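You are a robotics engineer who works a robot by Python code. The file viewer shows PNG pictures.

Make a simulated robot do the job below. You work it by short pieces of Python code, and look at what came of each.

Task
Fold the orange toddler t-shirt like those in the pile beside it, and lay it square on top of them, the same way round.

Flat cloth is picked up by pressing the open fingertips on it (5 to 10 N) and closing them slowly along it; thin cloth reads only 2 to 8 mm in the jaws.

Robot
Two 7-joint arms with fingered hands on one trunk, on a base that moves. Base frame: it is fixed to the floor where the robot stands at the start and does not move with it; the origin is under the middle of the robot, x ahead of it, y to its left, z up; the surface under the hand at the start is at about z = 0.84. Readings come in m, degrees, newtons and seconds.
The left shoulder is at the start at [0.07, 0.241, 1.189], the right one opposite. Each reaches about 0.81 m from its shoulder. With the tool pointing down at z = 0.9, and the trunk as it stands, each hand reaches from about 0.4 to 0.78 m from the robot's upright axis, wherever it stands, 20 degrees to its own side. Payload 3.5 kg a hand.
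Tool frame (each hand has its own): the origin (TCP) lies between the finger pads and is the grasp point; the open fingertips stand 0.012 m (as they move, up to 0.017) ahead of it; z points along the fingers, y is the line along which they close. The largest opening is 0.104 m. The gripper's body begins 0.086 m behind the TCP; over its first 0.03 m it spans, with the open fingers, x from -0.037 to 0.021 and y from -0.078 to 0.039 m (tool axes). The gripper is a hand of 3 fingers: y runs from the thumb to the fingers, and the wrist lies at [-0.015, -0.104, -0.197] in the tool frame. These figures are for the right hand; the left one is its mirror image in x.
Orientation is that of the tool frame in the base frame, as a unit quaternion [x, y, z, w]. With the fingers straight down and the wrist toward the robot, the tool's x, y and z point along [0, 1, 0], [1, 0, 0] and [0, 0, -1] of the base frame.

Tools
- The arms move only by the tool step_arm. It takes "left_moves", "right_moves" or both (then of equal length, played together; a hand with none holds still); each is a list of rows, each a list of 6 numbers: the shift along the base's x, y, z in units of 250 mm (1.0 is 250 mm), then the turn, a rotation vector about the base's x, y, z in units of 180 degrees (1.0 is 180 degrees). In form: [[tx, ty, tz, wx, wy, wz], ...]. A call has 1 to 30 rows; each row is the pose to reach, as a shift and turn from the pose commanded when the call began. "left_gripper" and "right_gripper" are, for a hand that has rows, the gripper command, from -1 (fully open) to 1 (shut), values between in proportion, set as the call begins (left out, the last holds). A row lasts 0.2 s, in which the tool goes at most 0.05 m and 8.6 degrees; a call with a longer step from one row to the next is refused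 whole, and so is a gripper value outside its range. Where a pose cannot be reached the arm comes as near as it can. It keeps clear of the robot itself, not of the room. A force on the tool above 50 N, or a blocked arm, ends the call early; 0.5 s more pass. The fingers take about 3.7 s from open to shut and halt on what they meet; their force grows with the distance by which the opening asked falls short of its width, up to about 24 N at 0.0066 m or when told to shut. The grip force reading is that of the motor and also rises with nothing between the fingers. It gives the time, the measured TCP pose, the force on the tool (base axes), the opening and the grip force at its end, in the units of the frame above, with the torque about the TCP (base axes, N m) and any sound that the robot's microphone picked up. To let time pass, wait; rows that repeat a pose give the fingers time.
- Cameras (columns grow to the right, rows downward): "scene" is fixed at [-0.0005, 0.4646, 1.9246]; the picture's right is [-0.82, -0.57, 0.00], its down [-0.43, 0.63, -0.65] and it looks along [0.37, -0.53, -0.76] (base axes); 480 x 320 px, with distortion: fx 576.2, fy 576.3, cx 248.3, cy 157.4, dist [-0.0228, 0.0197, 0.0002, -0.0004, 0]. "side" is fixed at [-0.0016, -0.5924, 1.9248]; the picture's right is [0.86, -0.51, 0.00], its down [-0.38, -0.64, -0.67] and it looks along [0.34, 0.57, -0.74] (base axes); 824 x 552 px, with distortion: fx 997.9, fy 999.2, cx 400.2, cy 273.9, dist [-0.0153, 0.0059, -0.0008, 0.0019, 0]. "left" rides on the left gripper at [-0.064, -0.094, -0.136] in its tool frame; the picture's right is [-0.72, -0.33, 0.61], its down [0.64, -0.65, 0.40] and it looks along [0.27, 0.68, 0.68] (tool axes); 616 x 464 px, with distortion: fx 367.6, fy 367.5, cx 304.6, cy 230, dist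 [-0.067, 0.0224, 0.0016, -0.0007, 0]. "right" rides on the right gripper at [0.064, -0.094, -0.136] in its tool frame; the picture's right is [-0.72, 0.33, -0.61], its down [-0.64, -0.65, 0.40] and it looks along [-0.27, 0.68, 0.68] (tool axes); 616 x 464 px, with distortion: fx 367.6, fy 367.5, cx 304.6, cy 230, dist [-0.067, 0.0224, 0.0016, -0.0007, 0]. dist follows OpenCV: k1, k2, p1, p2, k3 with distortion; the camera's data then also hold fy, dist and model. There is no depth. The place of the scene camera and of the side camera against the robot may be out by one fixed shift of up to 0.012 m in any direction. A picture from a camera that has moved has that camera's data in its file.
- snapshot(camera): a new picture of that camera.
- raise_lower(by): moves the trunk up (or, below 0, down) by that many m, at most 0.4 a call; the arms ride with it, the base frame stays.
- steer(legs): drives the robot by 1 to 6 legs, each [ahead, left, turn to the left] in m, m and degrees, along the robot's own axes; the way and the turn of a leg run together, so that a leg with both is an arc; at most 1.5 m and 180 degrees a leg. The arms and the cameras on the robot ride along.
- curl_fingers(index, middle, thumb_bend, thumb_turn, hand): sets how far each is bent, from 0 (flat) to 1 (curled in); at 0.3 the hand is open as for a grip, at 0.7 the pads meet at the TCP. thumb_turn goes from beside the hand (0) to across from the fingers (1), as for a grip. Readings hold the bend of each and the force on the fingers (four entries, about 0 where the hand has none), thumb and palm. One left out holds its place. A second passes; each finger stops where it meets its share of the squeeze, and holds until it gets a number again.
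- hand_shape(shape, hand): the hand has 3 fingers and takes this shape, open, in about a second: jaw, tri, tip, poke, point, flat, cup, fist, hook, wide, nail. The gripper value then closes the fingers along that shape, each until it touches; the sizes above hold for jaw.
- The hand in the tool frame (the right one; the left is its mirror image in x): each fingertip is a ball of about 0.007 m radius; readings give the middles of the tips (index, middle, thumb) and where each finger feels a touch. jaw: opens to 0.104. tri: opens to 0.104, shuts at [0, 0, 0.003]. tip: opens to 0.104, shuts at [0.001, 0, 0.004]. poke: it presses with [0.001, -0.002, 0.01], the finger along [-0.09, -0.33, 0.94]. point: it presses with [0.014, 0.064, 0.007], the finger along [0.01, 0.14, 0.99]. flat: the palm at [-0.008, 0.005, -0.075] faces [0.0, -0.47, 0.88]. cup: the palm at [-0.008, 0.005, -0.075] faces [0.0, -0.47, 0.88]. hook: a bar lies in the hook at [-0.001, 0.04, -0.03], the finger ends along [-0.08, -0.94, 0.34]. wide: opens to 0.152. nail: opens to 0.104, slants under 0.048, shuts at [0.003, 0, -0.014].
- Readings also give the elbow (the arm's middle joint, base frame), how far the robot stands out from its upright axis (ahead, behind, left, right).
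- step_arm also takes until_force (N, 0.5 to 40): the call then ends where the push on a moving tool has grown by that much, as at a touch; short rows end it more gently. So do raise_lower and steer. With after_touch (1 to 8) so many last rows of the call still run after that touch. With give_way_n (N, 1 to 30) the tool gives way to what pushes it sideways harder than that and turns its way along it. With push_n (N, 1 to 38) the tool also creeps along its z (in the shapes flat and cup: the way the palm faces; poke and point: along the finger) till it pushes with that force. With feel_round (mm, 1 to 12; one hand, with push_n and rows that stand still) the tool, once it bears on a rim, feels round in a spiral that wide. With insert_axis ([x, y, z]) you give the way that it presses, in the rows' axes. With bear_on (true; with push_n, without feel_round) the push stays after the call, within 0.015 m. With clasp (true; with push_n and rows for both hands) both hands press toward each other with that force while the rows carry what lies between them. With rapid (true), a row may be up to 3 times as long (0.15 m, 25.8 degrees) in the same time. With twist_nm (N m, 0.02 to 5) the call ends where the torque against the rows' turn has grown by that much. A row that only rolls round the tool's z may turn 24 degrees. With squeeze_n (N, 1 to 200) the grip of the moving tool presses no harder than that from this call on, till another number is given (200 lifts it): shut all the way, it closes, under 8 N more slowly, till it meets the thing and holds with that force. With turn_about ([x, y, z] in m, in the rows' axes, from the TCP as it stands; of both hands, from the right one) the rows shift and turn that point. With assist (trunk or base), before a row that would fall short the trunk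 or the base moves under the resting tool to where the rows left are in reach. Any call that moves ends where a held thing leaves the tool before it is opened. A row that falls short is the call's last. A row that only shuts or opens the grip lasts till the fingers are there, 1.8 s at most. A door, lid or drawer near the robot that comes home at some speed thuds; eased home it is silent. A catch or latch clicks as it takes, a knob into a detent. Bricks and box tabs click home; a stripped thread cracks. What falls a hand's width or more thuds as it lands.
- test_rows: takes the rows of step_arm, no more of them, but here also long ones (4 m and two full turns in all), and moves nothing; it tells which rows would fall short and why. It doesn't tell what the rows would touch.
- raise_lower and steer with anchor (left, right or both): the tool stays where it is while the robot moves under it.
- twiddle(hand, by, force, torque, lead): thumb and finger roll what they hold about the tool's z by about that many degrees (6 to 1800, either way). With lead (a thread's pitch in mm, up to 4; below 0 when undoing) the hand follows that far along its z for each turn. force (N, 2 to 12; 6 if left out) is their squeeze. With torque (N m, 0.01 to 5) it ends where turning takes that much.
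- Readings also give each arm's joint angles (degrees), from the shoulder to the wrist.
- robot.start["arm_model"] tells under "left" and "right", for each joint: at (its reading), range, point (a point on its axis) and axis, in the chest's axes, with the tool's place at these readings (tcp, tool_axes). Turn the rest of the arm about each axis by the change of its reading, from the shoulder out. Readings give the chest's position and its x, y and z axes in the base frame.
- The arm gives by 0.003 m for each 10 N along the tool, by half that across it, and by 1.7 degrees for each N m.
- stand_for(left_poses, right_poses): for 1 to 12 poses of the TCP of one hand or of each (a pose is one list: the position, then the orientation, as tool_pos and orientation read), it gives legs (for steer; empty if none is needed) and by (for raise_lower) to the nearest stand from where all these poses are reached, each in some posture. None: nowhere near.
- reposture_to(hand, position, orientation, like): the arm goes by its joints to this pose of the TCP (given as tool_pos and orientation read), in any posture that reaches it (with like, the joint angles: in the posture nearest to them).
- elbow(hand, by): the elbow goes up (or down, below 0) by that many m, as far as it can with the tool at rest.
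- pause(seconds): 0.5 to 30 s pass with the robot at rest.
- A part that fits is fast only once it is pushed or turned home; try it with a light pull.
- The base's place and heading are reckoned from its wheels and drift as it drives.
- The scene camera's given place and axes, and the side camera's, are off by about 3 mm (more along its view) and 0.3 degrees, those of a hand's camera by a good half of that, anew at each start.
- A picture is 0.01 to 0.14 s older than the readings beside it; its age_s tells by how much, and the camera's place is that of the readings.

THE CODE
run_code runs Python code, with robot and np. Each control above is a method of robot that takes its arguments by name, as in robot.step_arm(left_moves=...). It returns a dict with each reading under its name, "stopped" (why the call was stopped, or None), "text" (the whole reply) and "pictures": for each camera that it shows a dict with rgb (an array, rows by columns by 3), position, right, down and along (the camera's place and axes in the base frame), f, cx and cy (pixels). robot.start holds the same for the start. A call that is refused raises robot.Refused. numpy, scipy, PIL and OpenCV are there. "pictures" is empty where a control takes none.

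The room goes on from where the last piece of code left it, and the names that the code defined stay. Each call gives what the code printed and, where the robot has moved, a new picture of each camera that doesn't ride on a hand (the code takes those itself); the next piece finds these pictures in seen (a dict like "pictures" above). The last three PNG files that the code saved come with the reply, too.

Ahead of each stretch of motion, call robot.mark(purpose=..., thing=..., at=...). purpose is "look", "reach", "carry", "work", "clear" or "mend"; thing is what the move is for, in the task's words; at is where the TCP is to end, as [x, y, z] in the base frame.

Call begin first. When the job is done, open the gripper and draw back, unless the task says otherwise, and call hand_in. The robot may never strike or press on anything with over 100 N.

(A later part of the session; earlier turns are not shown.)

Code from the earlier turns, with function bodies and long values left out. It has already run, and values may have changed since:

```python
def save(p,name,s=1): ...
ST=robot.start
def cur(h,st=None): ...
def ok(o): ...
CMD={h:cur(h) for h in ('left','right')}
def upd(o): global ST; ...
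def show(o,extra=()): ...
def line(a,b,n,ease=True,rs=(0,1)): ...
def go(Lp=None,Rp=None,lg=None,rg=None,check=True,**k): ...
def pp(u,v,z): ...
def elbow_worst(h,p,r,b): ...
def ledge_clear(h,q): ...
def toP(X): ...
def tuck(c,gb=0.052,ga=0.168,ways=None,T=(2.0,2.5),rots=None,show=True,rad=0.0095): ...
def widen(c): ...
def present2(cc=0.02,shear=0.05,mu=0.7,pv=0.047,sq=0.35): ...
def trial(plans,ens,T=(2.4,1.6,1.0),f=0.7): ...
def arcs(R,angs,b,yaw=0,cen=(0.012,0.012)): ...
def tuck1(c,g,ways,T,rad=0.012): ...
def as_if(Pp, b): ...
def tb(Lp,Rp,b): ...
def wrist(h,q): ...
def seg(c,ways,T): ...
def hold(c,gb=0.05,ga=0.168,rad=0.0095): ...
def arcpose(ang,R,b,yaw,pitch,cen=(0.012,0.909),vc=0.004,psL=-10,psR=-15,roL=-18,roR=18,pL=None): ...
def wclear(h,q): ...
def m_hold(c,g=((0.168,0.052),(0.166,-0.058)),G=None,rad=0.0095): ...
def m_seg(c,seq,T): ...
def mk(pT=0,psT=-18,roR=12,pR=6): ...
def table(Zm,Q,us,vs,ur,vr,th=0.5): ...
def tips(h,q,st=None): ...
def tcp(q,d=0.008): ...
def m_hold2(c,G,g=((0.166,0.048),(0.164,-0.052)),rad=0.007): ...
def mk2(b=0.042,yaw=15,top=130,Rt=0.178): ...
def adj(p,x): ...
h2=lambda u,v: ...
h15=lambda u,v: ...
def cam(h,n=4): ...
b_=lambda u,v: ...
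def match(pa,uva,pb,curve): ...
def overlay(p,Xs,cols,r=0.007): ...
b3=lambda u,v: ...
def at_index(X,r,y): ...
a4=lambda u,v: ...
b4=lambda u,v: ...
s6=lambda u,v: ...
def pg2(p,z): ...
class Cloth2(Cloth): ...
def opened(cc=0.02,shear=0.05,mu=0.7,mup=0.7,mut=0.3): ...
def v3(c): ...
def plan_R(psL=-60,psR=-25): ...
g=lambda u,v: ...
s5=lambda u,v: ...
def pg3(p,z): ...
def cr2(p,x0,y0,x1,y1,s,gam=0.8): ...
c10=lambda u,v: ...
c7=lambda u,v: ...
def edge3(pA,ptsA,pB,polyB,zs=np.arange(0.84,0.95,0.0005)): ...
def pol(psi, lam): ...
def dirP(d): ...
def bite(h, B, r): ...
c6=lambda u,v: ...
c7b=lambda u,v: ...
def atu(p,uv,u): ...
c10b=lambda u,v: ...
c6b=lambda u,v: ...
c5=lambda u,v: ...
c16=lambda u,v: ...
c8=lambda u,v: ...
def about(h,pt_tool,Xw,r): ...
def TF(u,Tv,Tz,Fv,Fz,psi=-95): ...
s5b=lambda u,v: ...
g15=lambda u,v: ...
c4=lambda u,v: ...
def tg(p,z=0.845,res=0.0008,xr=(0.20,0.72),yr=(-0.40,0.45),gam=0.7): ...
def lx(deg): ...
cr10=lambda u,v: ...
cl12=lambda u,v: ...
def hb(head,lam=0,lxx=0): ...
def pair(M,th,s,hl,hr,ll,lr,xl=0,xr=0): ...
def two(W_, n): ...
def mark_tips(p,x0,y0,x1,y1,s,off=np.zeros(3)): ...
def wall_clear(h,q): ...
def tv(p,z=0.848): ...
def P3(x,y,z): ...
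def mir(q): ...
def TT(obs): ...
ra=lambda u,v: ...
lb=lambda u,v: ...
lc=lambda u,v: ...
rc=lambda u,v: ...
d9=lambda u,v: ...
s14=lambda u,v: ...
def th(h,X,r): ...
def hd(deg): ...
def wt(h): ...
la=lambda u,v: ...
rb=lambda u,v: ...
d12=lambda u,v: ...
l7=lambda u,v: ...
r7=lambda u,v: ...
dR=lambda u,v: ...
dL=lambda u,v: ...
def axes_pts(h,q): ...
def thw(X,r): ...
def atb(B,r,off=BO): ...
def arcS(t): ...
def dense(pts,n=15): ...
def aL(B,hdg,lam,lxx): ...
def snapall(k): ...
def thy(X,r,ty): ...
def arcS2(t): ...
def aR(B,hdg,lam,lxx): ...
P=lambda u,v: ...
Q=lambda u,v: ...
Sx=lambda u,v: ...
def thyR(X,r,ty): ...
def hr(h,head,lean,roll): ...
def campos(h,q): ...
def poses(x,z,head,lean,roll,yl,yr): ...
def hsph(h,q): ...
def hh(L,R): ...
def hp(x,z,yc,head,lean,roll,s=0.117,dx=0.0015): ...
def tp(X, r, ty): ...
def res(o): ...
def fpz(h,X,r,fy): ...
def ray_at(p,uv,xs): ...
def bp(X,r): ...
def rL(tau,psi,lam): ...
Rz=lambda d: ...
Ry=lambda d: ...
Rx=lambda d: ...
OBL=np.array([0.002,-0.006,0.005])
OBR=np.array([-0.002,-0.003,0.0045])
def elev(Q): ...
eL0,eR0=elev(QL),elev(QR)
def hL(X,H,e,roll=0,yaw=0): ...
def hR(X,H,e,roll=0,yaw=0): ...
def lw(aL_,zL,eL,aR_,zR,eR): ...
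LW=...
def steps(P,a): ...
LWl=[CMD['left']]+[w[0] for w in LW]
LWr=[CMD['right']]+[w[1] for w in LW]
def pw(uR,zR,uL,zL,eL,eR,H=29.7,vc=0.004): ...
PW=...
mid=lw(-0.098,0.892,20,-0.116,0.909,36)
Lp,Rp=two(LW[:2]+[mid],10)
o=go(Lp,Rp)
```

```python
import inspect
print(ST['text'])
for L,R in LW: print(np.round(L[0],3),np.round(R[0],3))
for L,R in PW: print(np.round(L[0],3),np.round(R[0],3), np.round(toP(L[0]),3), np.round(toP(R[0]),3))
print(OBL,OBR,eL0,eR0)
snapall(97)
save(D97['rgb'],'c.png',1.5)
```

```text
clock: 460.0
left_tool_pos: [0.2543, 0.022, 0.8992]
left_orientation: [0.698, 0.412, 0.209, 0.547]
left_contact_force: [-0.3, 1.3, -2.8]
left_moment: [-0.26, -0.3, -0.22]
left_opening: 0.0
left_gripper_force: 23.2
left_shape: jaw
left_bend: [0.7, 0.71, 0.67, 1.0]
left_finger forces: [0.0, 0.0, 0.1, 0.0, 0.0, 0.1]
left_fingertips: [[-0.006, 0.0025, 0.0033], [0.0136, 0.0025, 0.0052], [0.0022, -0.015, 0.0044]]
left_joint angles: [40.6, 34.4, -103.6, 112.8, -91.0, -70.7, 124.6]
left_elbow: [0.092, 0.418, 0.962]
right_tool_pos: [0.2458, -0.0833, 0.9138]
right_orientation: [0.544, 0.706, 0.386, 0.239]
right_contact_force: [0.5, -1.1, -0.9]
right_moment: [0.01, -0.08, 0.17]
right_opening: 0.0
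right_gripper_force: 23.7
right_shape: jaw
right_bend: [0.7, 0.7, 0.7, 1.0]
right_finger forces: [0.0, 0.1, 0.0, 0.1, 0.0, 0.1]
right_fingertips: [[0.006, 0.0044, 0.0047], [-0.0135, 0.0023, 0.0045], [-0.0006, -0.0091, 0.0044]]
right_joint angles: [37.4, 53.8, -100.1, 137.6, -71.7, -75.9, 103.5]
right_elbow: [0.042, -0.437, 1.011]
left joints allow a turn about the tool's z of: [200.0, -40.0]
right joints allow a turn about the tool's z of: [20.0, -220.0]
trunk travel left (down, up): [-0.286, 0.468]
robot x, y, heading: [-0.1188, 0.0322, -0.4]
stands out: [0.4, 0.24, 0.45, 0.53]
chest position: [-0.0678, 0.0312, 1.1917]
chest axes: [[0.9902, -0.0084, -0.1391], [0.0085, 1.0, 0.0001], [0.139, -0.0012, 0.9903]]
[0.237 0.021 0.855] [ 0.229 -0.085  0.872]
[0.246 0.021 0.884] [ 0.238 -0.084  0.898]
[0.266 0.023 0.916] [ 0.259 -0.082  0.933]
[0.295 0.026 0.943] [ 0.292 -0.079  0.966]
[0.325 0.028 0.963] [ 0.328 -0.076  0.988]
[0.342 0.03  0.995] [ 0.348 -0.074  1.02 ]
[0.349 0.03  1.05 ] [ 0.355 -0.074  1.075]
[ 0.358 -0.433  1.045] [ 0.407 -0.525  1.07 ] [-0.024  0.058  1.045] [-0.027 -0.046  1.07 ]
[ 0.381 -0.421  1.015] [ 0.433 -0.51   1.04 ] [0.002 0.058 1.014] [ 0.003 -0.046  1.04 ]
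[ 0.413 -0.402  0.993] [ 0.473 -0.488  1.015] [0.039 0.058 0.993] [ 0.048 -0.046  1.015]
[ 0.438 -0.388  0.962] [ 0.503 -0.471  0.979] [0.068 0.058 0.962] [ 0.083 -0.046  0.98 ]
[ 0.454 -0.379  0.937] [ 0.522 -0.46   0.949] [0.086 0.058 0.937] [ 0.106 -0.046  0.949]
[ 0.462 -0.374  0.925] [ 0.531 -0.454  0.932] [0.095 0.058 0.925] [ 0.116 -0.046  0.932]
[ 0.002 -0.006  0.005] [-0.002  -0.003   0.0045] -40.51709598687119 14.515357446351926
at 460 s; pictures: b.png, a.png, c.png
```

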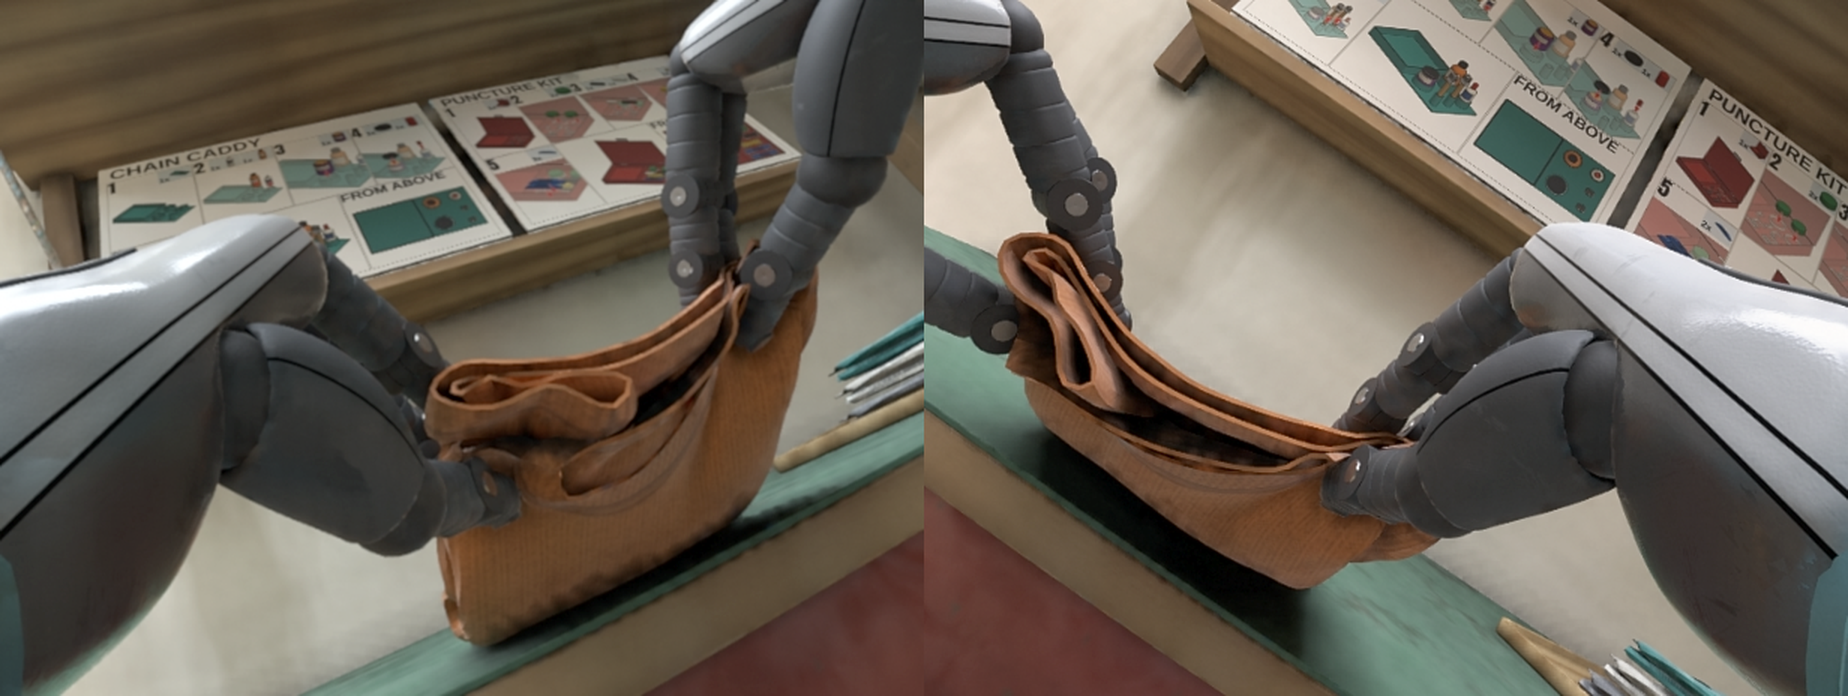

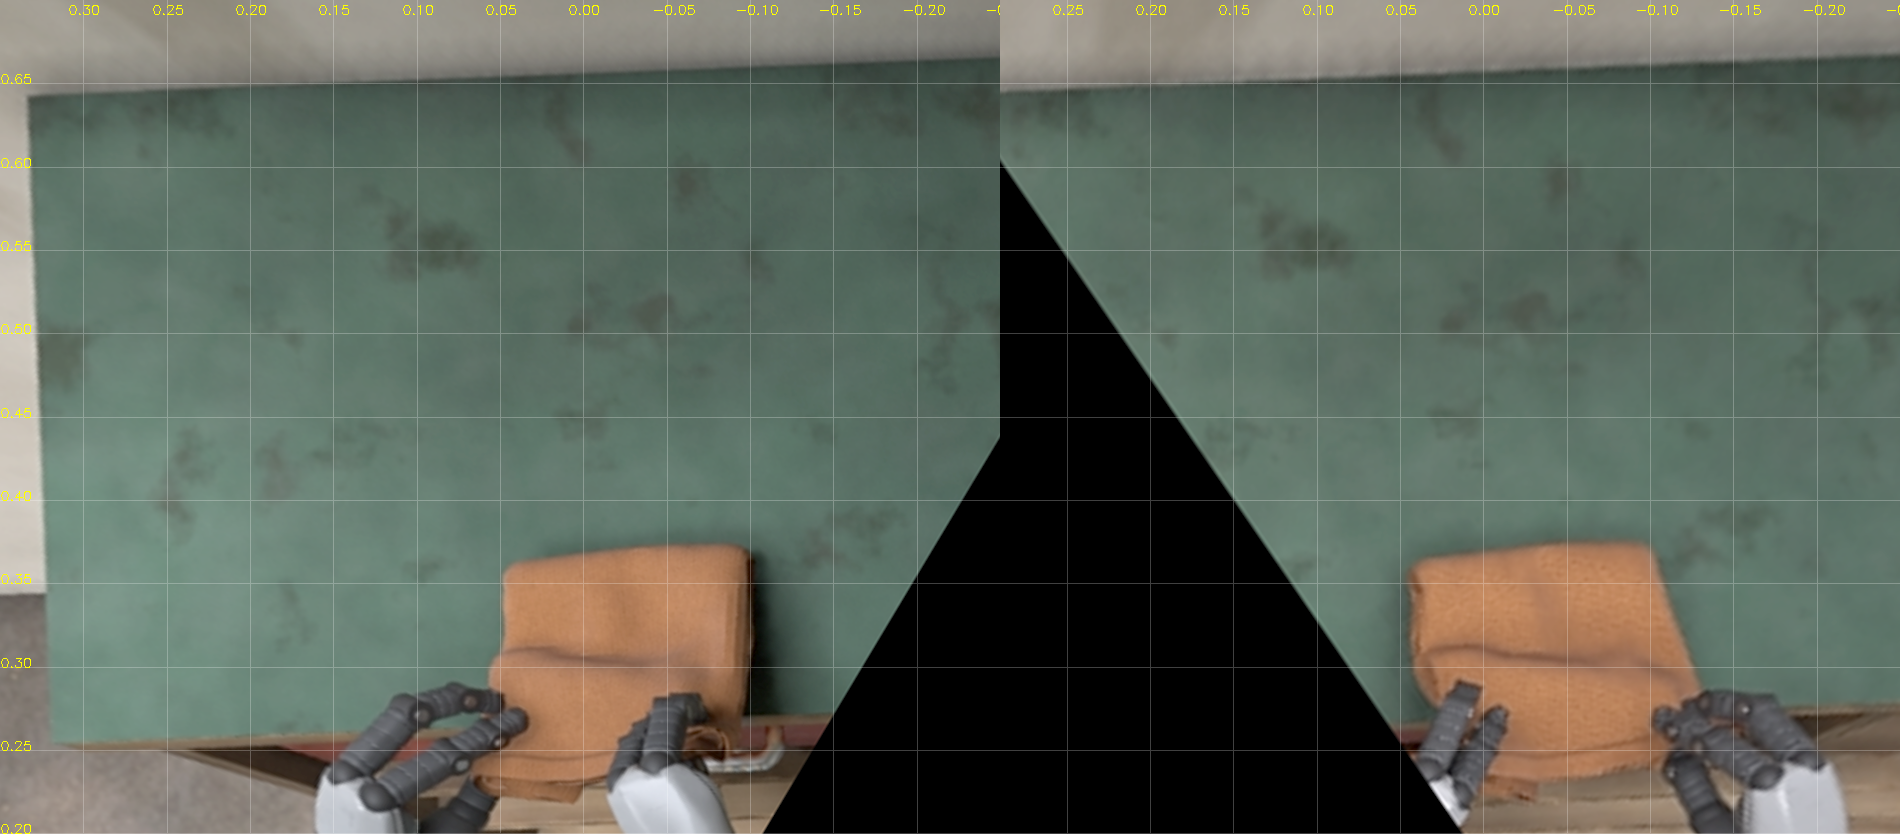

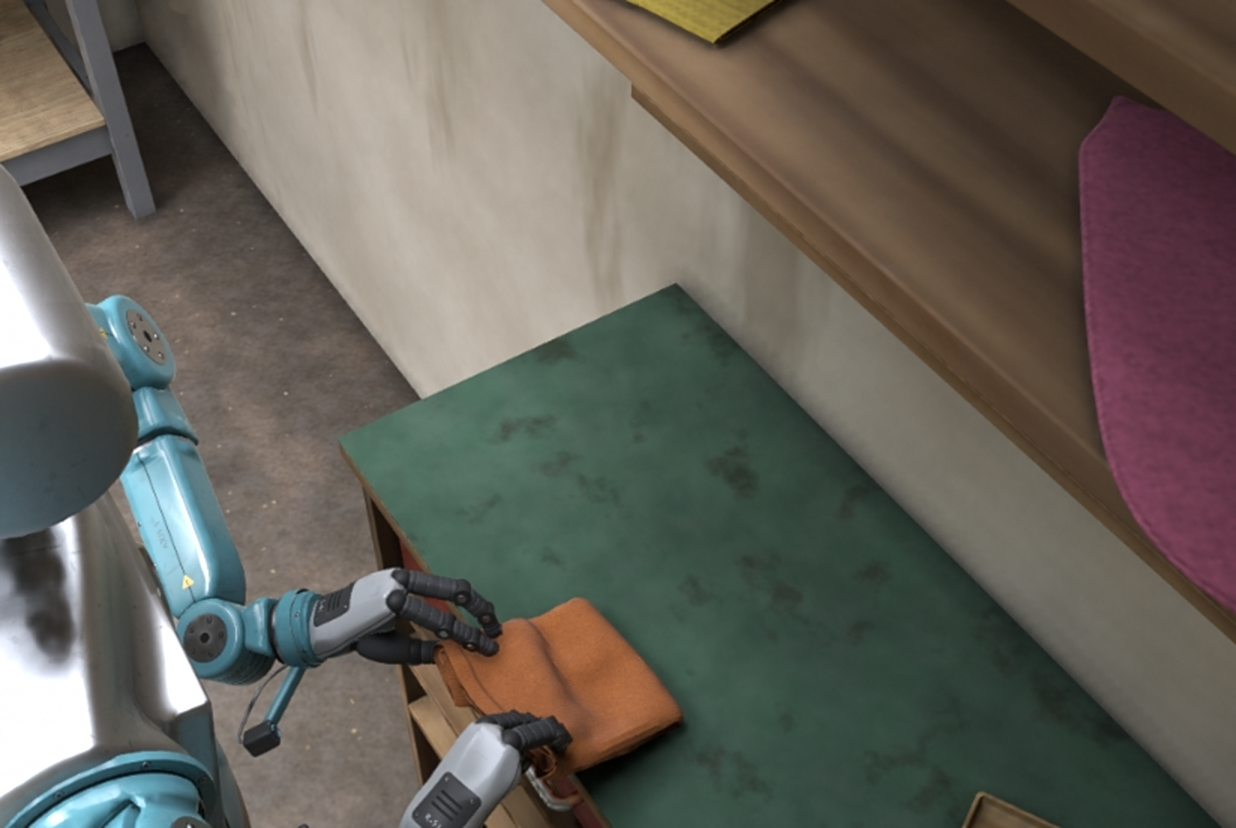

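```python
B0=np.array([-0.1188,0.0322,-0.4])
print(CMD['left'][0],cur('left')[0],CMD['right'][0],cur('right')[0])
Lp,Rp=two(LW[2:],14)
print(steps(Lp,CMD['left']),steps(Rp,CMD['right']))
for b in [(-0.15,0.03,0),(-0.17,0.03,0),(-0.17,-0.03,0),(-0.17,-0.08,0),(-0.15,-0.08,0),(-0.13,-0.08,0),(-0.13,-0.12,0),(-0.15,-0.155,0),(-0.17,-0.155,0),(-0.2,-0.1,0)]:
    o=tb([CMD['left']]+Lp,[CMD['right']]+Rp,b); print(b,ok(o),res(o))
```

```text
[0.2544 0.0222 0.8995] [0.2543 0.022  0.8992] [ 0.246  -0.0833  0.9142] [ 0.2458 -0.0833  0.9138]
(np.float64(0.022), np.float64(7.1)) (np.float64(0.022), np.float64(5.6))
(-0.15, 0.03, 0) False ['ok', 'row 5, 6, 7, 8, 9, 10 (row 5: joint 4 at its end (1 is at the shoulder); short by 0.006 m ']
(-0.17, 0.03, 0) True ['ok', 'ok']
(-0.17, -0.03, 0) True ['ok', 'ok']
(-0.17, -0.08, 0) True ['ok', 'ok']
(-0.15, -0.08, 0) False ['ok', "row 3, 4, 5, 6, 7, 8 (row 3: the arm would meet the robot's body; short by 0.01 m and 4.0 "]
(-0.13, -0.08, 0) False ['ok', 'row 1, 2, 3, 4, 5, 6, 7, 8, 9, 10, 11, 12, 13, 14, 15 (row 1: the arm would meet the robot']
(-0.13, -0.12, 0) False ['ok', 'row 1, 2, 3, 4, 5, 6, 7, 8, 9, 10, 11, 12, 13, 14, 15 (row 1: the arm would meet the robot']
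(-0.15, -0.155, 0) False ['ok', 'row 1, 2, 3, 4, 5, 6, 7, 8, 9, 10, 11, 12, 13, 14, 15 (row 1: the arm would meet the robot']
(-0.17, -0.155, 0) True ['ok', 'ok']
(-0.2, -0.1, 0) True ['ok', 'ok']
at 460 s; pictures: scene, side
```

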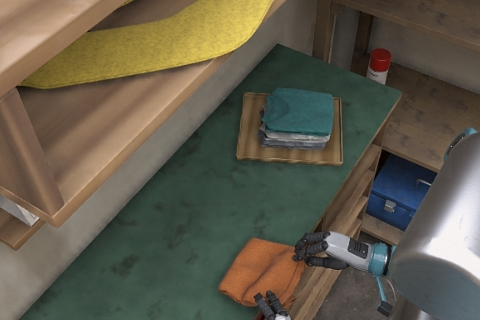

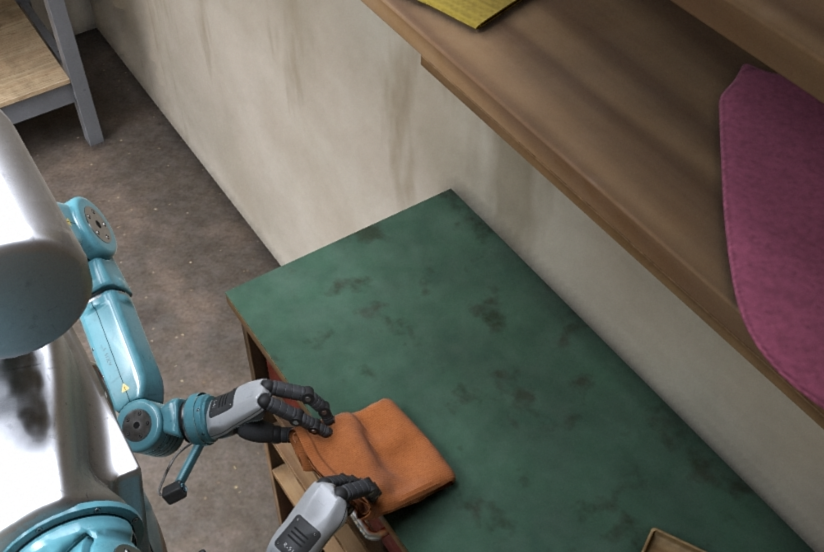

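```python
def seq(W_,ns):
    # chain of straight stretches between waypoint pairs from the present command
    a,b=CMD['left'],CMD['right']; L=[];R=[]
    for (l,r),n in zip(W_,ns):
        L+=line(a,l,n,ease=False); R+=line(b,r,n,ease=False); a,b=l,r
    return L,R
Wall=list(LW[2:])+list(PW)
L,R=seq(Wall,[2,2,2,1,1,6,1,1,2,2,2])
print(len(L))
for b in [(-0.17,-0.155,0),(-0.17,-0.155,-10),(-0.18,-0.16,-20),(-0.16,-0.17,-10),(-0.17,-0.2,0),(-0.2,-0.2,-10)]:
    o=tb([CMD['left']]+L,[CMD['right']]+R,b); 
    ew=min(elbow_worst('right',p,r,(*b,0))[0][1] for p,r in R)
    print(b,ok(o),res(o),round(ew,3))
for l,r in PW: print(np.round(wrist('left',l),3),np.round(wrist('right',r),3),round(wclear('left',l),3),round(wclear('right',r),3),round(ledge_clear('left',l),3),round(ledge_clear('right',r),3),round(hh(l,r),3))
```

```text
22
(-0.17, -0.155, 0) False ['row 15, 20, 21, 22, 23 (row 15: joint 2 at its end (1 is at the shoulder); short by 0.008 ', 'row 19, 20, 21, 22, 23 (row 19: the arm is stretched; short by 0.009 m and 1.0 degrees; th'] -0.646
(-0.17, -0.155, -10) False ['ok', 'row 1, 2, 3, 4, 5, 6, 7, 8, 9, 10, 11, 17, 18, 19, 20, 21, 22, 23 (row 1: the arm would me'] -0.625
(-0.18, -0.16, -20) False ['row 14, 15, 16, 17, 18, 19, 20, 21, 22, 23 (row 14: joint 1, 2 at its end (1 is at the sho', 'row 1, 2, 3, 4, 5, 6, 7, 8, 9, 10, 11, 15, 16, 17, 18, 19, 20, 21, 22, 23 (row 1: the arm '] -0.578
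(-0.16, -0.17, -10) False ['ok', 'row 1, 2, 3, 4, 5, 6, 7, 8, 9, 10, 11, 18, 19, 20, 21, 22, 23 (row 1: the arm would meet t'] -0.644
(-0.17, -0.2, 0) False ['row 23 (row 23: joint 2 at its end (1 is at the shoulder); short by 0.006 m and 3.0 degree', 'row 1, 2, 3, 4, 5, 6, 7, 8, 9, 10, 11, 20, 21, 22, 23 (row 1: the arm would meet the robot'] -0.687
(-0.2, -0.2, -10) False ['row 4, 13, 14, 15, 16, 17, 18, 19, 20, 21, 22, 23 (row 4: joint 7 at its end (1 is at the ', 'row 1, 2, 3, 4, 5, 6, 7, 8, 9, 10, 11, 17, 18, 19, 20, 21, 22, 23 (row 1: the arm would me'] -0.635
[ 0.205 -0.348  1.184] [ 0.346 -0.634  1.255] 0.372 0.245 0.191 0.116 0.068
[ 0.238 -0.329  1.16 ] [ 0.378 -0.616  1.229] 0.339 0.212 0.176 0.09 0.069
[ 0.294 -0.298  1.151] [ 0.426 -0.588  1.209] 0.281 0.163 0.148 0.055 0.069
[ 0.351 -0.265  1.127] [ 0.465 -0.566  1.178] 0.225 0.122 0.143 0.048 0.07
[ 0.392 -0.242  1.102] [ 0.49  -0.551  1.15 ] 0.188 0.096 0.146 0.062 0.07
[ 0.417 -0.228  1.087] [ 0.505 -0.543  1.136] 0.169 0.083 0.156 0.072 0.07
at 460 s; pictures: scene, side
```

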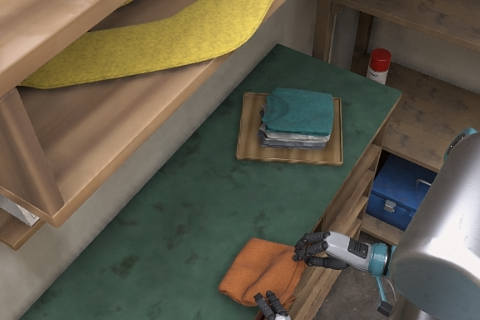

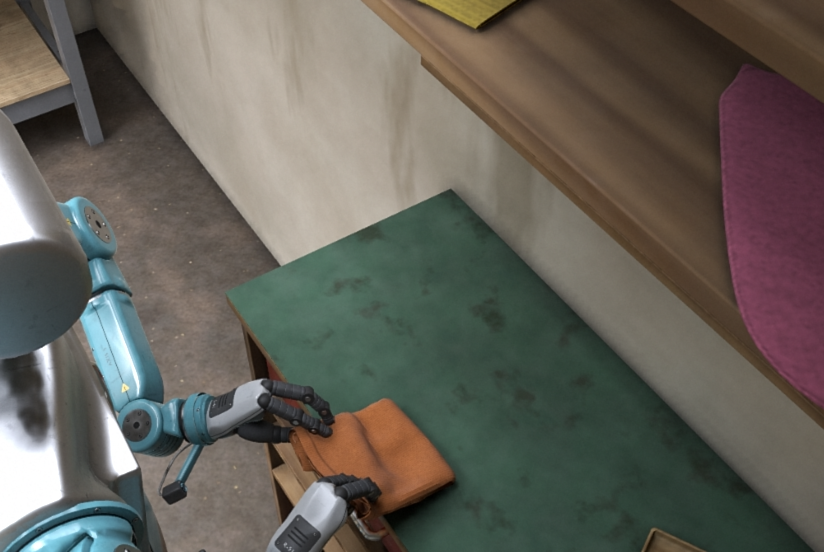

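```python
for b in [(-0.135,0.015,0),(-0.15,0.0,0),(-0.178,-0.03,0)]:
    o=tb([CMD['left']],[CMD['right']],b); print(b,ok(o),res(o))
o=tb([CMD['left']]+Lp,[CMD['right']]+Rp,(-0.178,-0.03,0)); print(ok(o))
robot.mark(purpose='carry',thing='folded orange t-shirt',at=[0.355,-0.074,1.075])
o=upd(robot.steer(legs=[[-0.059,-0.06,0.4]],anchor='both')); show(o)
print(o['robot x, y, heading'],o['right_joint angles'],o['left_joint angles'])
B0=np.array(o['robot x, y, heading'])
print(CMD['left'][0],CMD['right'][0])
```

```text
(-0.135, 0.015, 0) True ['ok', 'ok']
(-0.15, 0.0, 0) True ['ok', 'ok']
(-0.178, -0.03, 0) True ['ok', 'ok']
True
t 462.2 stopped None
left [0.2529, 0.0201, 0.9002] F [-0.5, 1.3, -2.6] open 0.0 gf 24.1 ff [0.1, 0.1, 0.1, 0.0, 0.0, 0.0] tips [[-0.006, 0.0025, 0.0033], [0.0136, 0.0025, 0.0052], [0.0022, -0.015, 0.0044]]
right [0.2442, -0.0858, 0.9143] F [0.4, -0.6, -1.0] open 0.0 gf 24.2 ff [0.0, 0.0, 0.0, 0.0, 0.0, 0.0] tips [[0.006, 0.0044, 0.0047], [-0.0135, 0.0023, 0.0045], [-0.0006, -0.0091, 0.0044]]
[-0.1803, -0.031, -0.4] [43.0, 40.3, -94.3, 128.5, -59.7, -74.8, 98.5] [47.6, 42.8, -102.6, 109.7, -90.7, -67.1, 138.0]
[0.2544 0.0222 0.8995] [ 0.246  -0.0833  0.9142]
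at 462 s; pictures: scene, side
```

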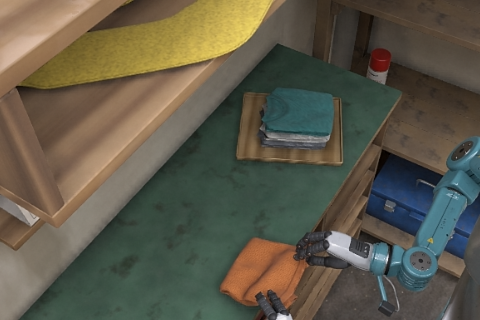

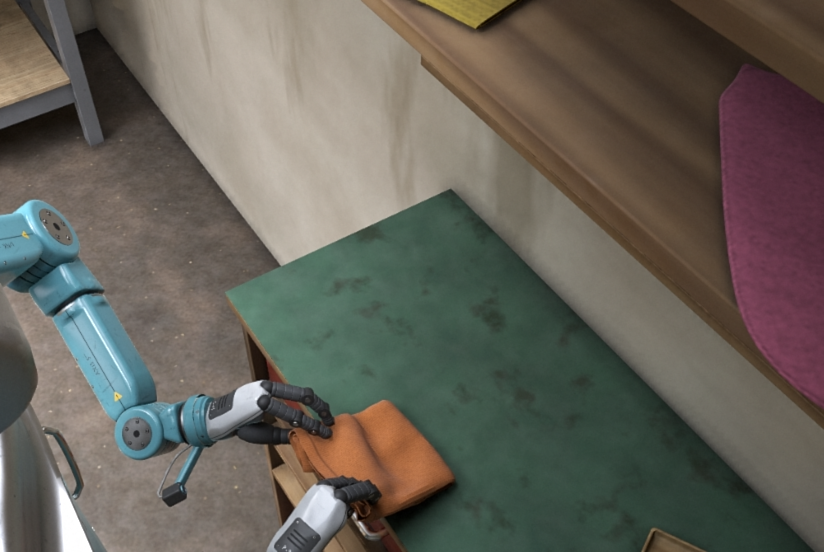

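```python
CMD['left']=cur('left'); CMD['right']=cur('right')
Lp,Rp=two(LW[2:],16)
print(steps(Lp,CMD['left']),steps(Rp,CMD['right']),min(hh(a,b) for a,b in zip(Lp,Rp)),min(ledge_clear('right',q) for q in Rp),min(ledge_clear('left',q) for q in Lp))
o=go(Lp,Rp); show(o)
snapall(98)
save(np.hstack([cr2(D98,150,200,550,552,2),cr2(S98,150,144,400,320,4)]),'c.png')
```

```text
(np.float64(0.02), np.float64(6.2)) (np.float64(0.02), np.float64(4.9)) 0.06726796466705978 0.156916168730149 0.1636813063245013
t 466.4 stopped None
left [0.3496, 0.0312, 1.0503] F [-1.3, -1.1, -3.7] open 0.0 gf 24.1 ff [0.0, 0.0, 0.1, 0.0, 0.1, 0.0] tips [[-0.0057, 0.0008, 0.0046], [0.013, 0.0018, 0.0045], [0.0027, -0.0159, 0.004]]
right [0.3552, -0.0732, 1.0745] F [-0.4, 0.4, 0.0] open 0.0 gf 24.5 ff [0.0, 0.1, 0.0, 0.0, 0.0, 0.0] tips [[0.006, 0.0044, 0.0047], [-0.0122, 0.0014, 0.0048], [-0.0006, -0.0091, 0.0044]]
at 467 s; pictures: scene, side, b.png, a.png, c.png
```

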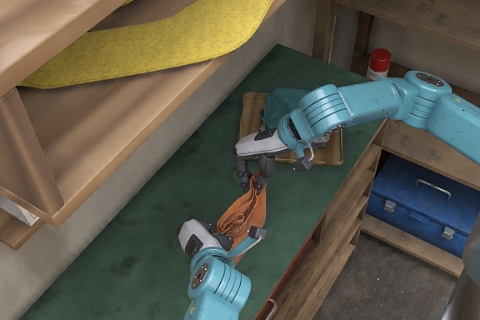

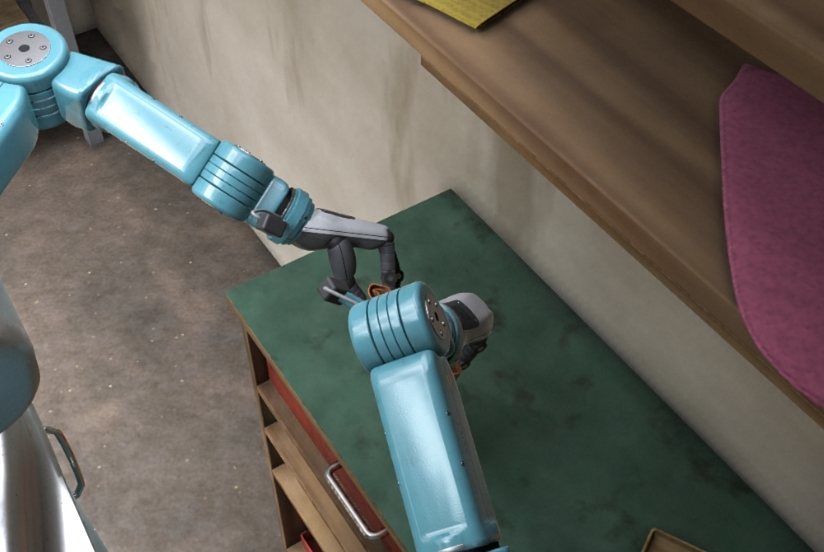

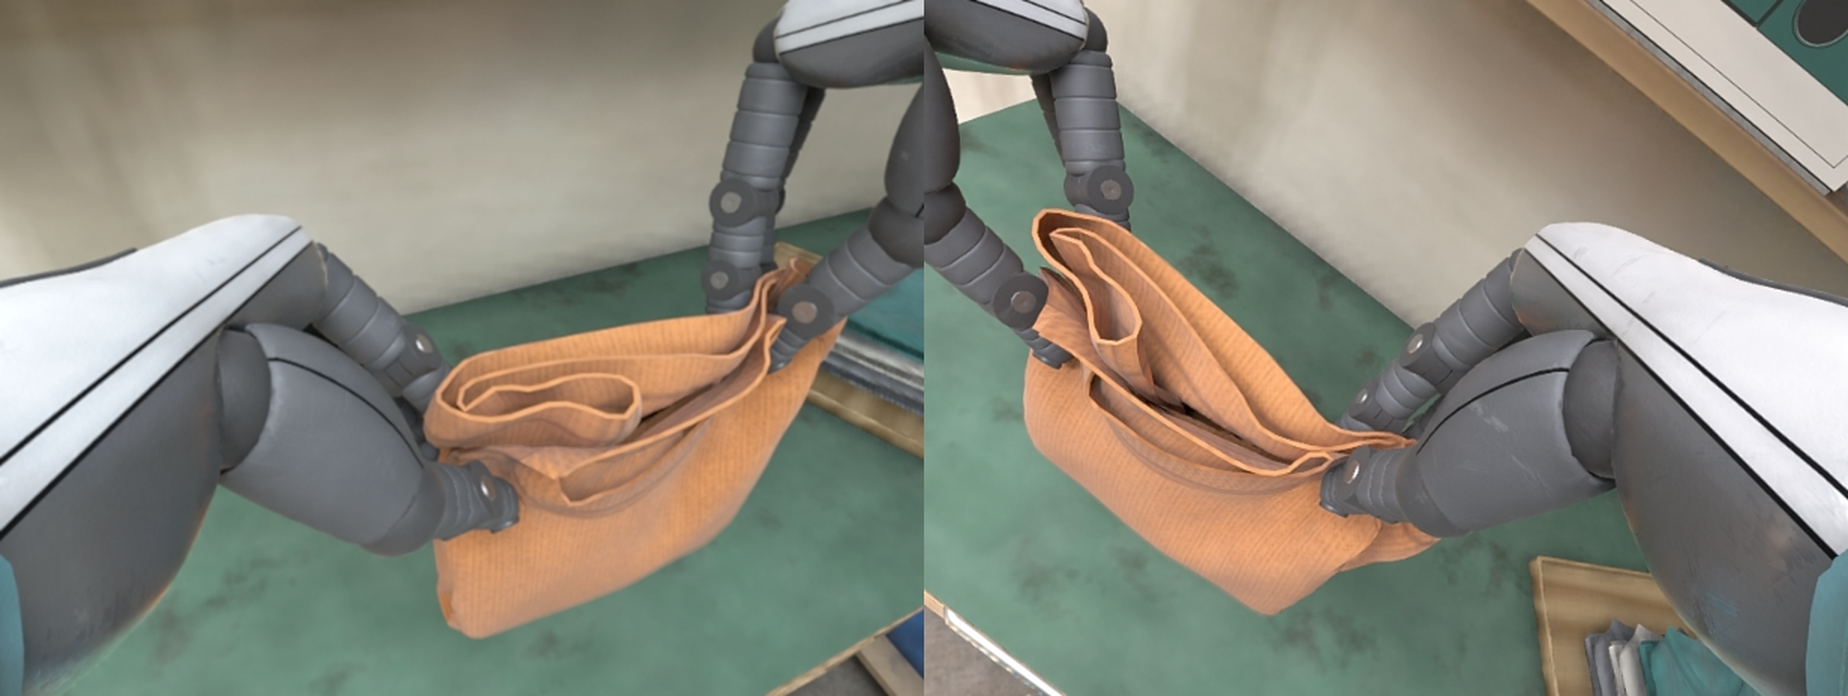

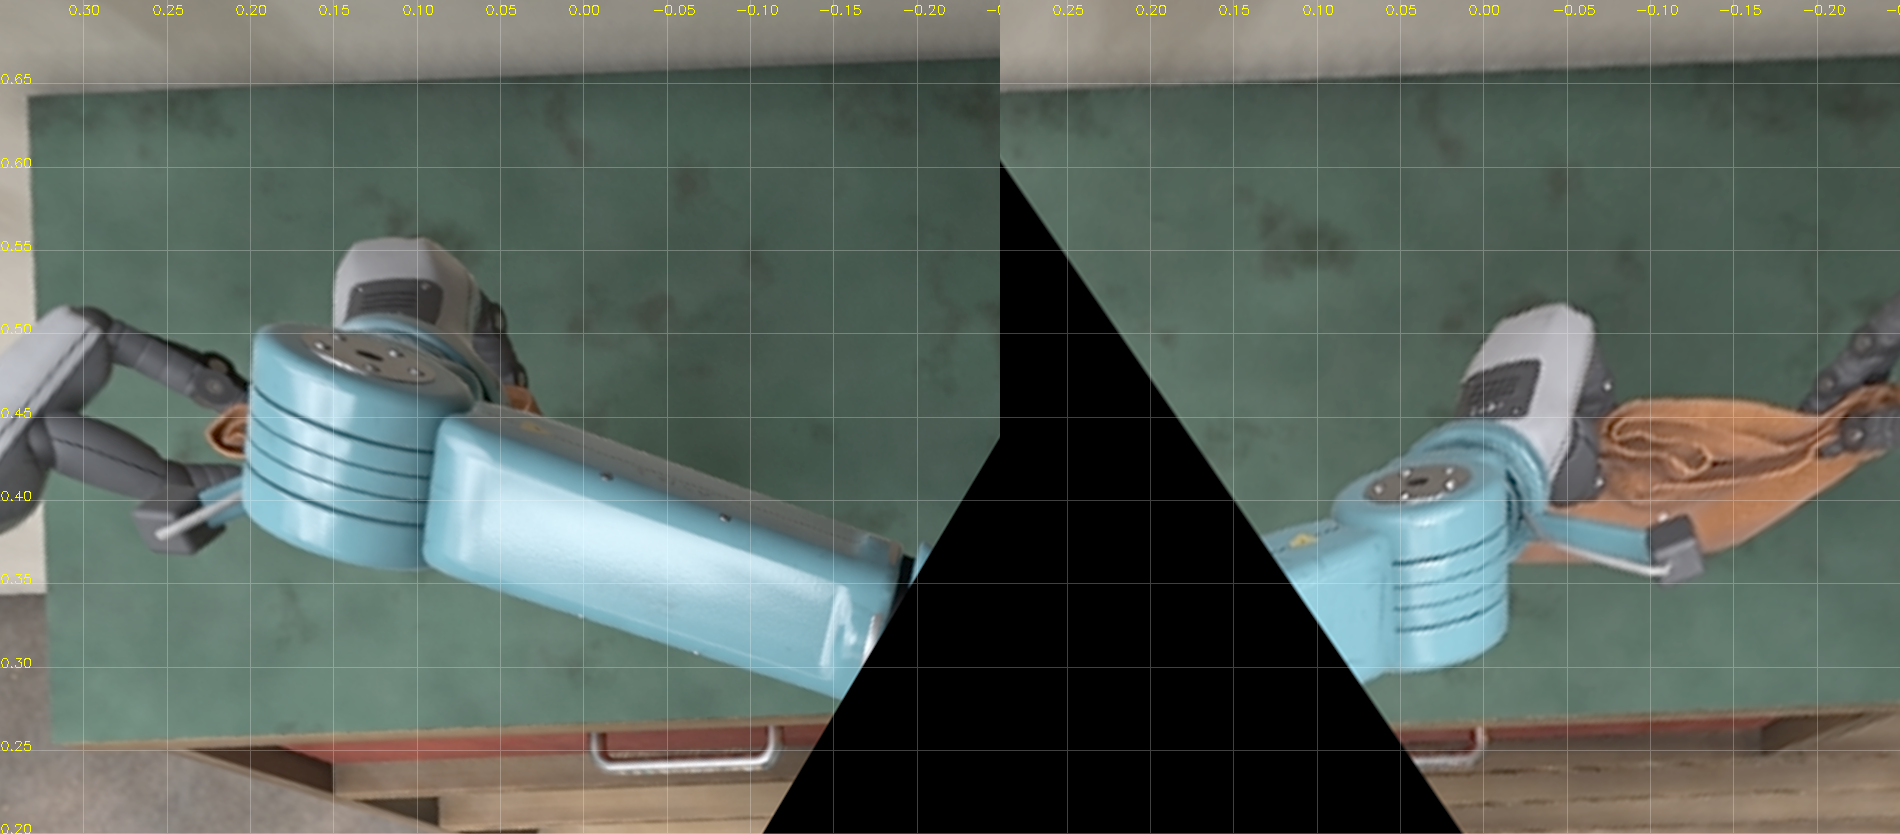

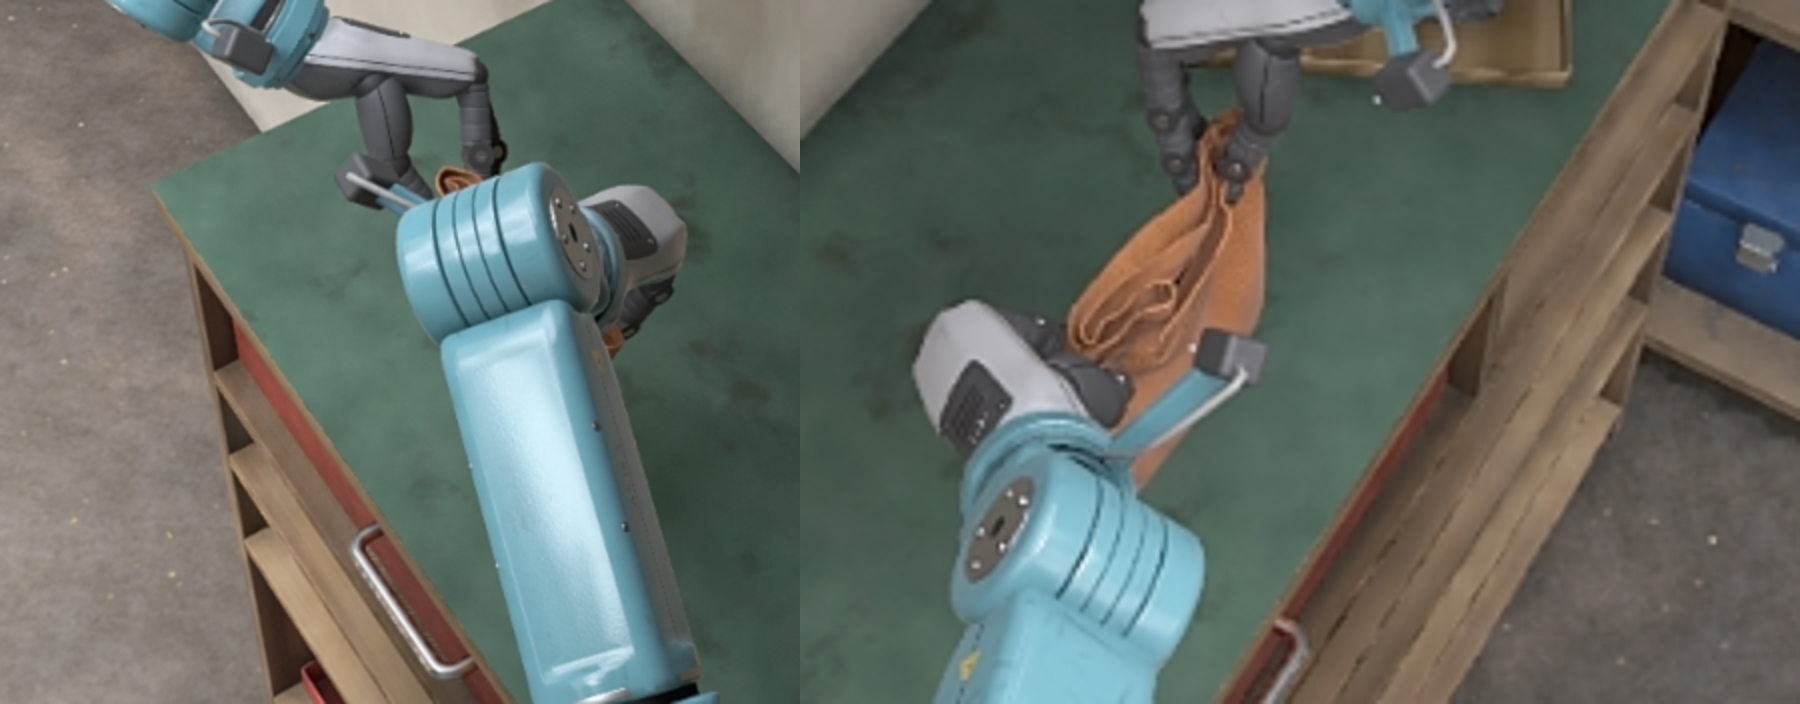

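```python
save(cr2(pl98,250,130,616,464,4,0.9),'a.png'); save(cr2(pr98,30,110,400,440,4,0.9),'b.png')
print(ST['text'])
```

```text
clock: 466.4
left_tool_pos: [0.3496, 0.0312, 1.0503]
left_orientation: [0.664, 0.66, -0.248, 0.248]
left_contact_force: [-1.3, -1.1, -3.7]
left_moment: [-0.29, -0.41, 0.13]
left_opening: 0.0
left_gripper_force: 24.1
left_shape: jaw
left_bend: [0.71, 0.71, 0.68, 1.0]
left_finger forces: [0.0, 0.0, 0.1, 0.0, 0.1, 0.0]
left_fingertips: [[-0.0057, 0.0008, 0.0046], [0.013, 0.0018, 0.0045], [0.0027, -0.0159, 0.004]]
left_joint angles: [108.4, 48.2, -102.5, 116.4, 59.4, -38.0, 100.4]
left_elbow: [0.113, 0.417, 1.222]
right_tool_pos: [0.3552, -0.0732, 1.0745]
right_orientation: [0.65, 0.752, 0.071, -0.084]
right_contact_force: [-0.4, 0.4, 0.0]
right_moment: [-0.03, -0.06, -0.04]
right_opening: 0.0
right_gripper_force: 24.5
right_shape: jaw
right_bend: [0.7, 0.71, 0.7, 1.0]
right_finger forces: [0.0, 0.1, 0.0, 0.0, 0.0, 0.0]
right_fingertips: [[0.006, 0.0044, 0.0047], [-0.0122, 0.0014, 0.0048], [-0.0006, -0.0091, 0.0044]]
right_joint angles: [86.9, 26.6, -61.5, 105.6, 57.1, -88.5, 65.1]
right_elbow: [0.169, -0.383, 1.148]
left joints allow a turn about the tool's z of: [360.0, -150.0]
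right joints allow a turn about the tool's z of: [120.0, -130.0]
trunk travel left (down, up): [-0.286, 0.468]
robot x, y, heading: [-0.18, -0.0307, -0.4]
stands out: [0.58, 0.24, 0.51, 0.42]
chest position: [-0.1277, -0.0288, 1.1913]
chest axes: [[0.9902, -0.0033, -0.1395], [0.0033, 1.0, 0.0], [0.1395, -0.0005, 0.9902]]
at 467 s; pictures: a.png, b.png
```

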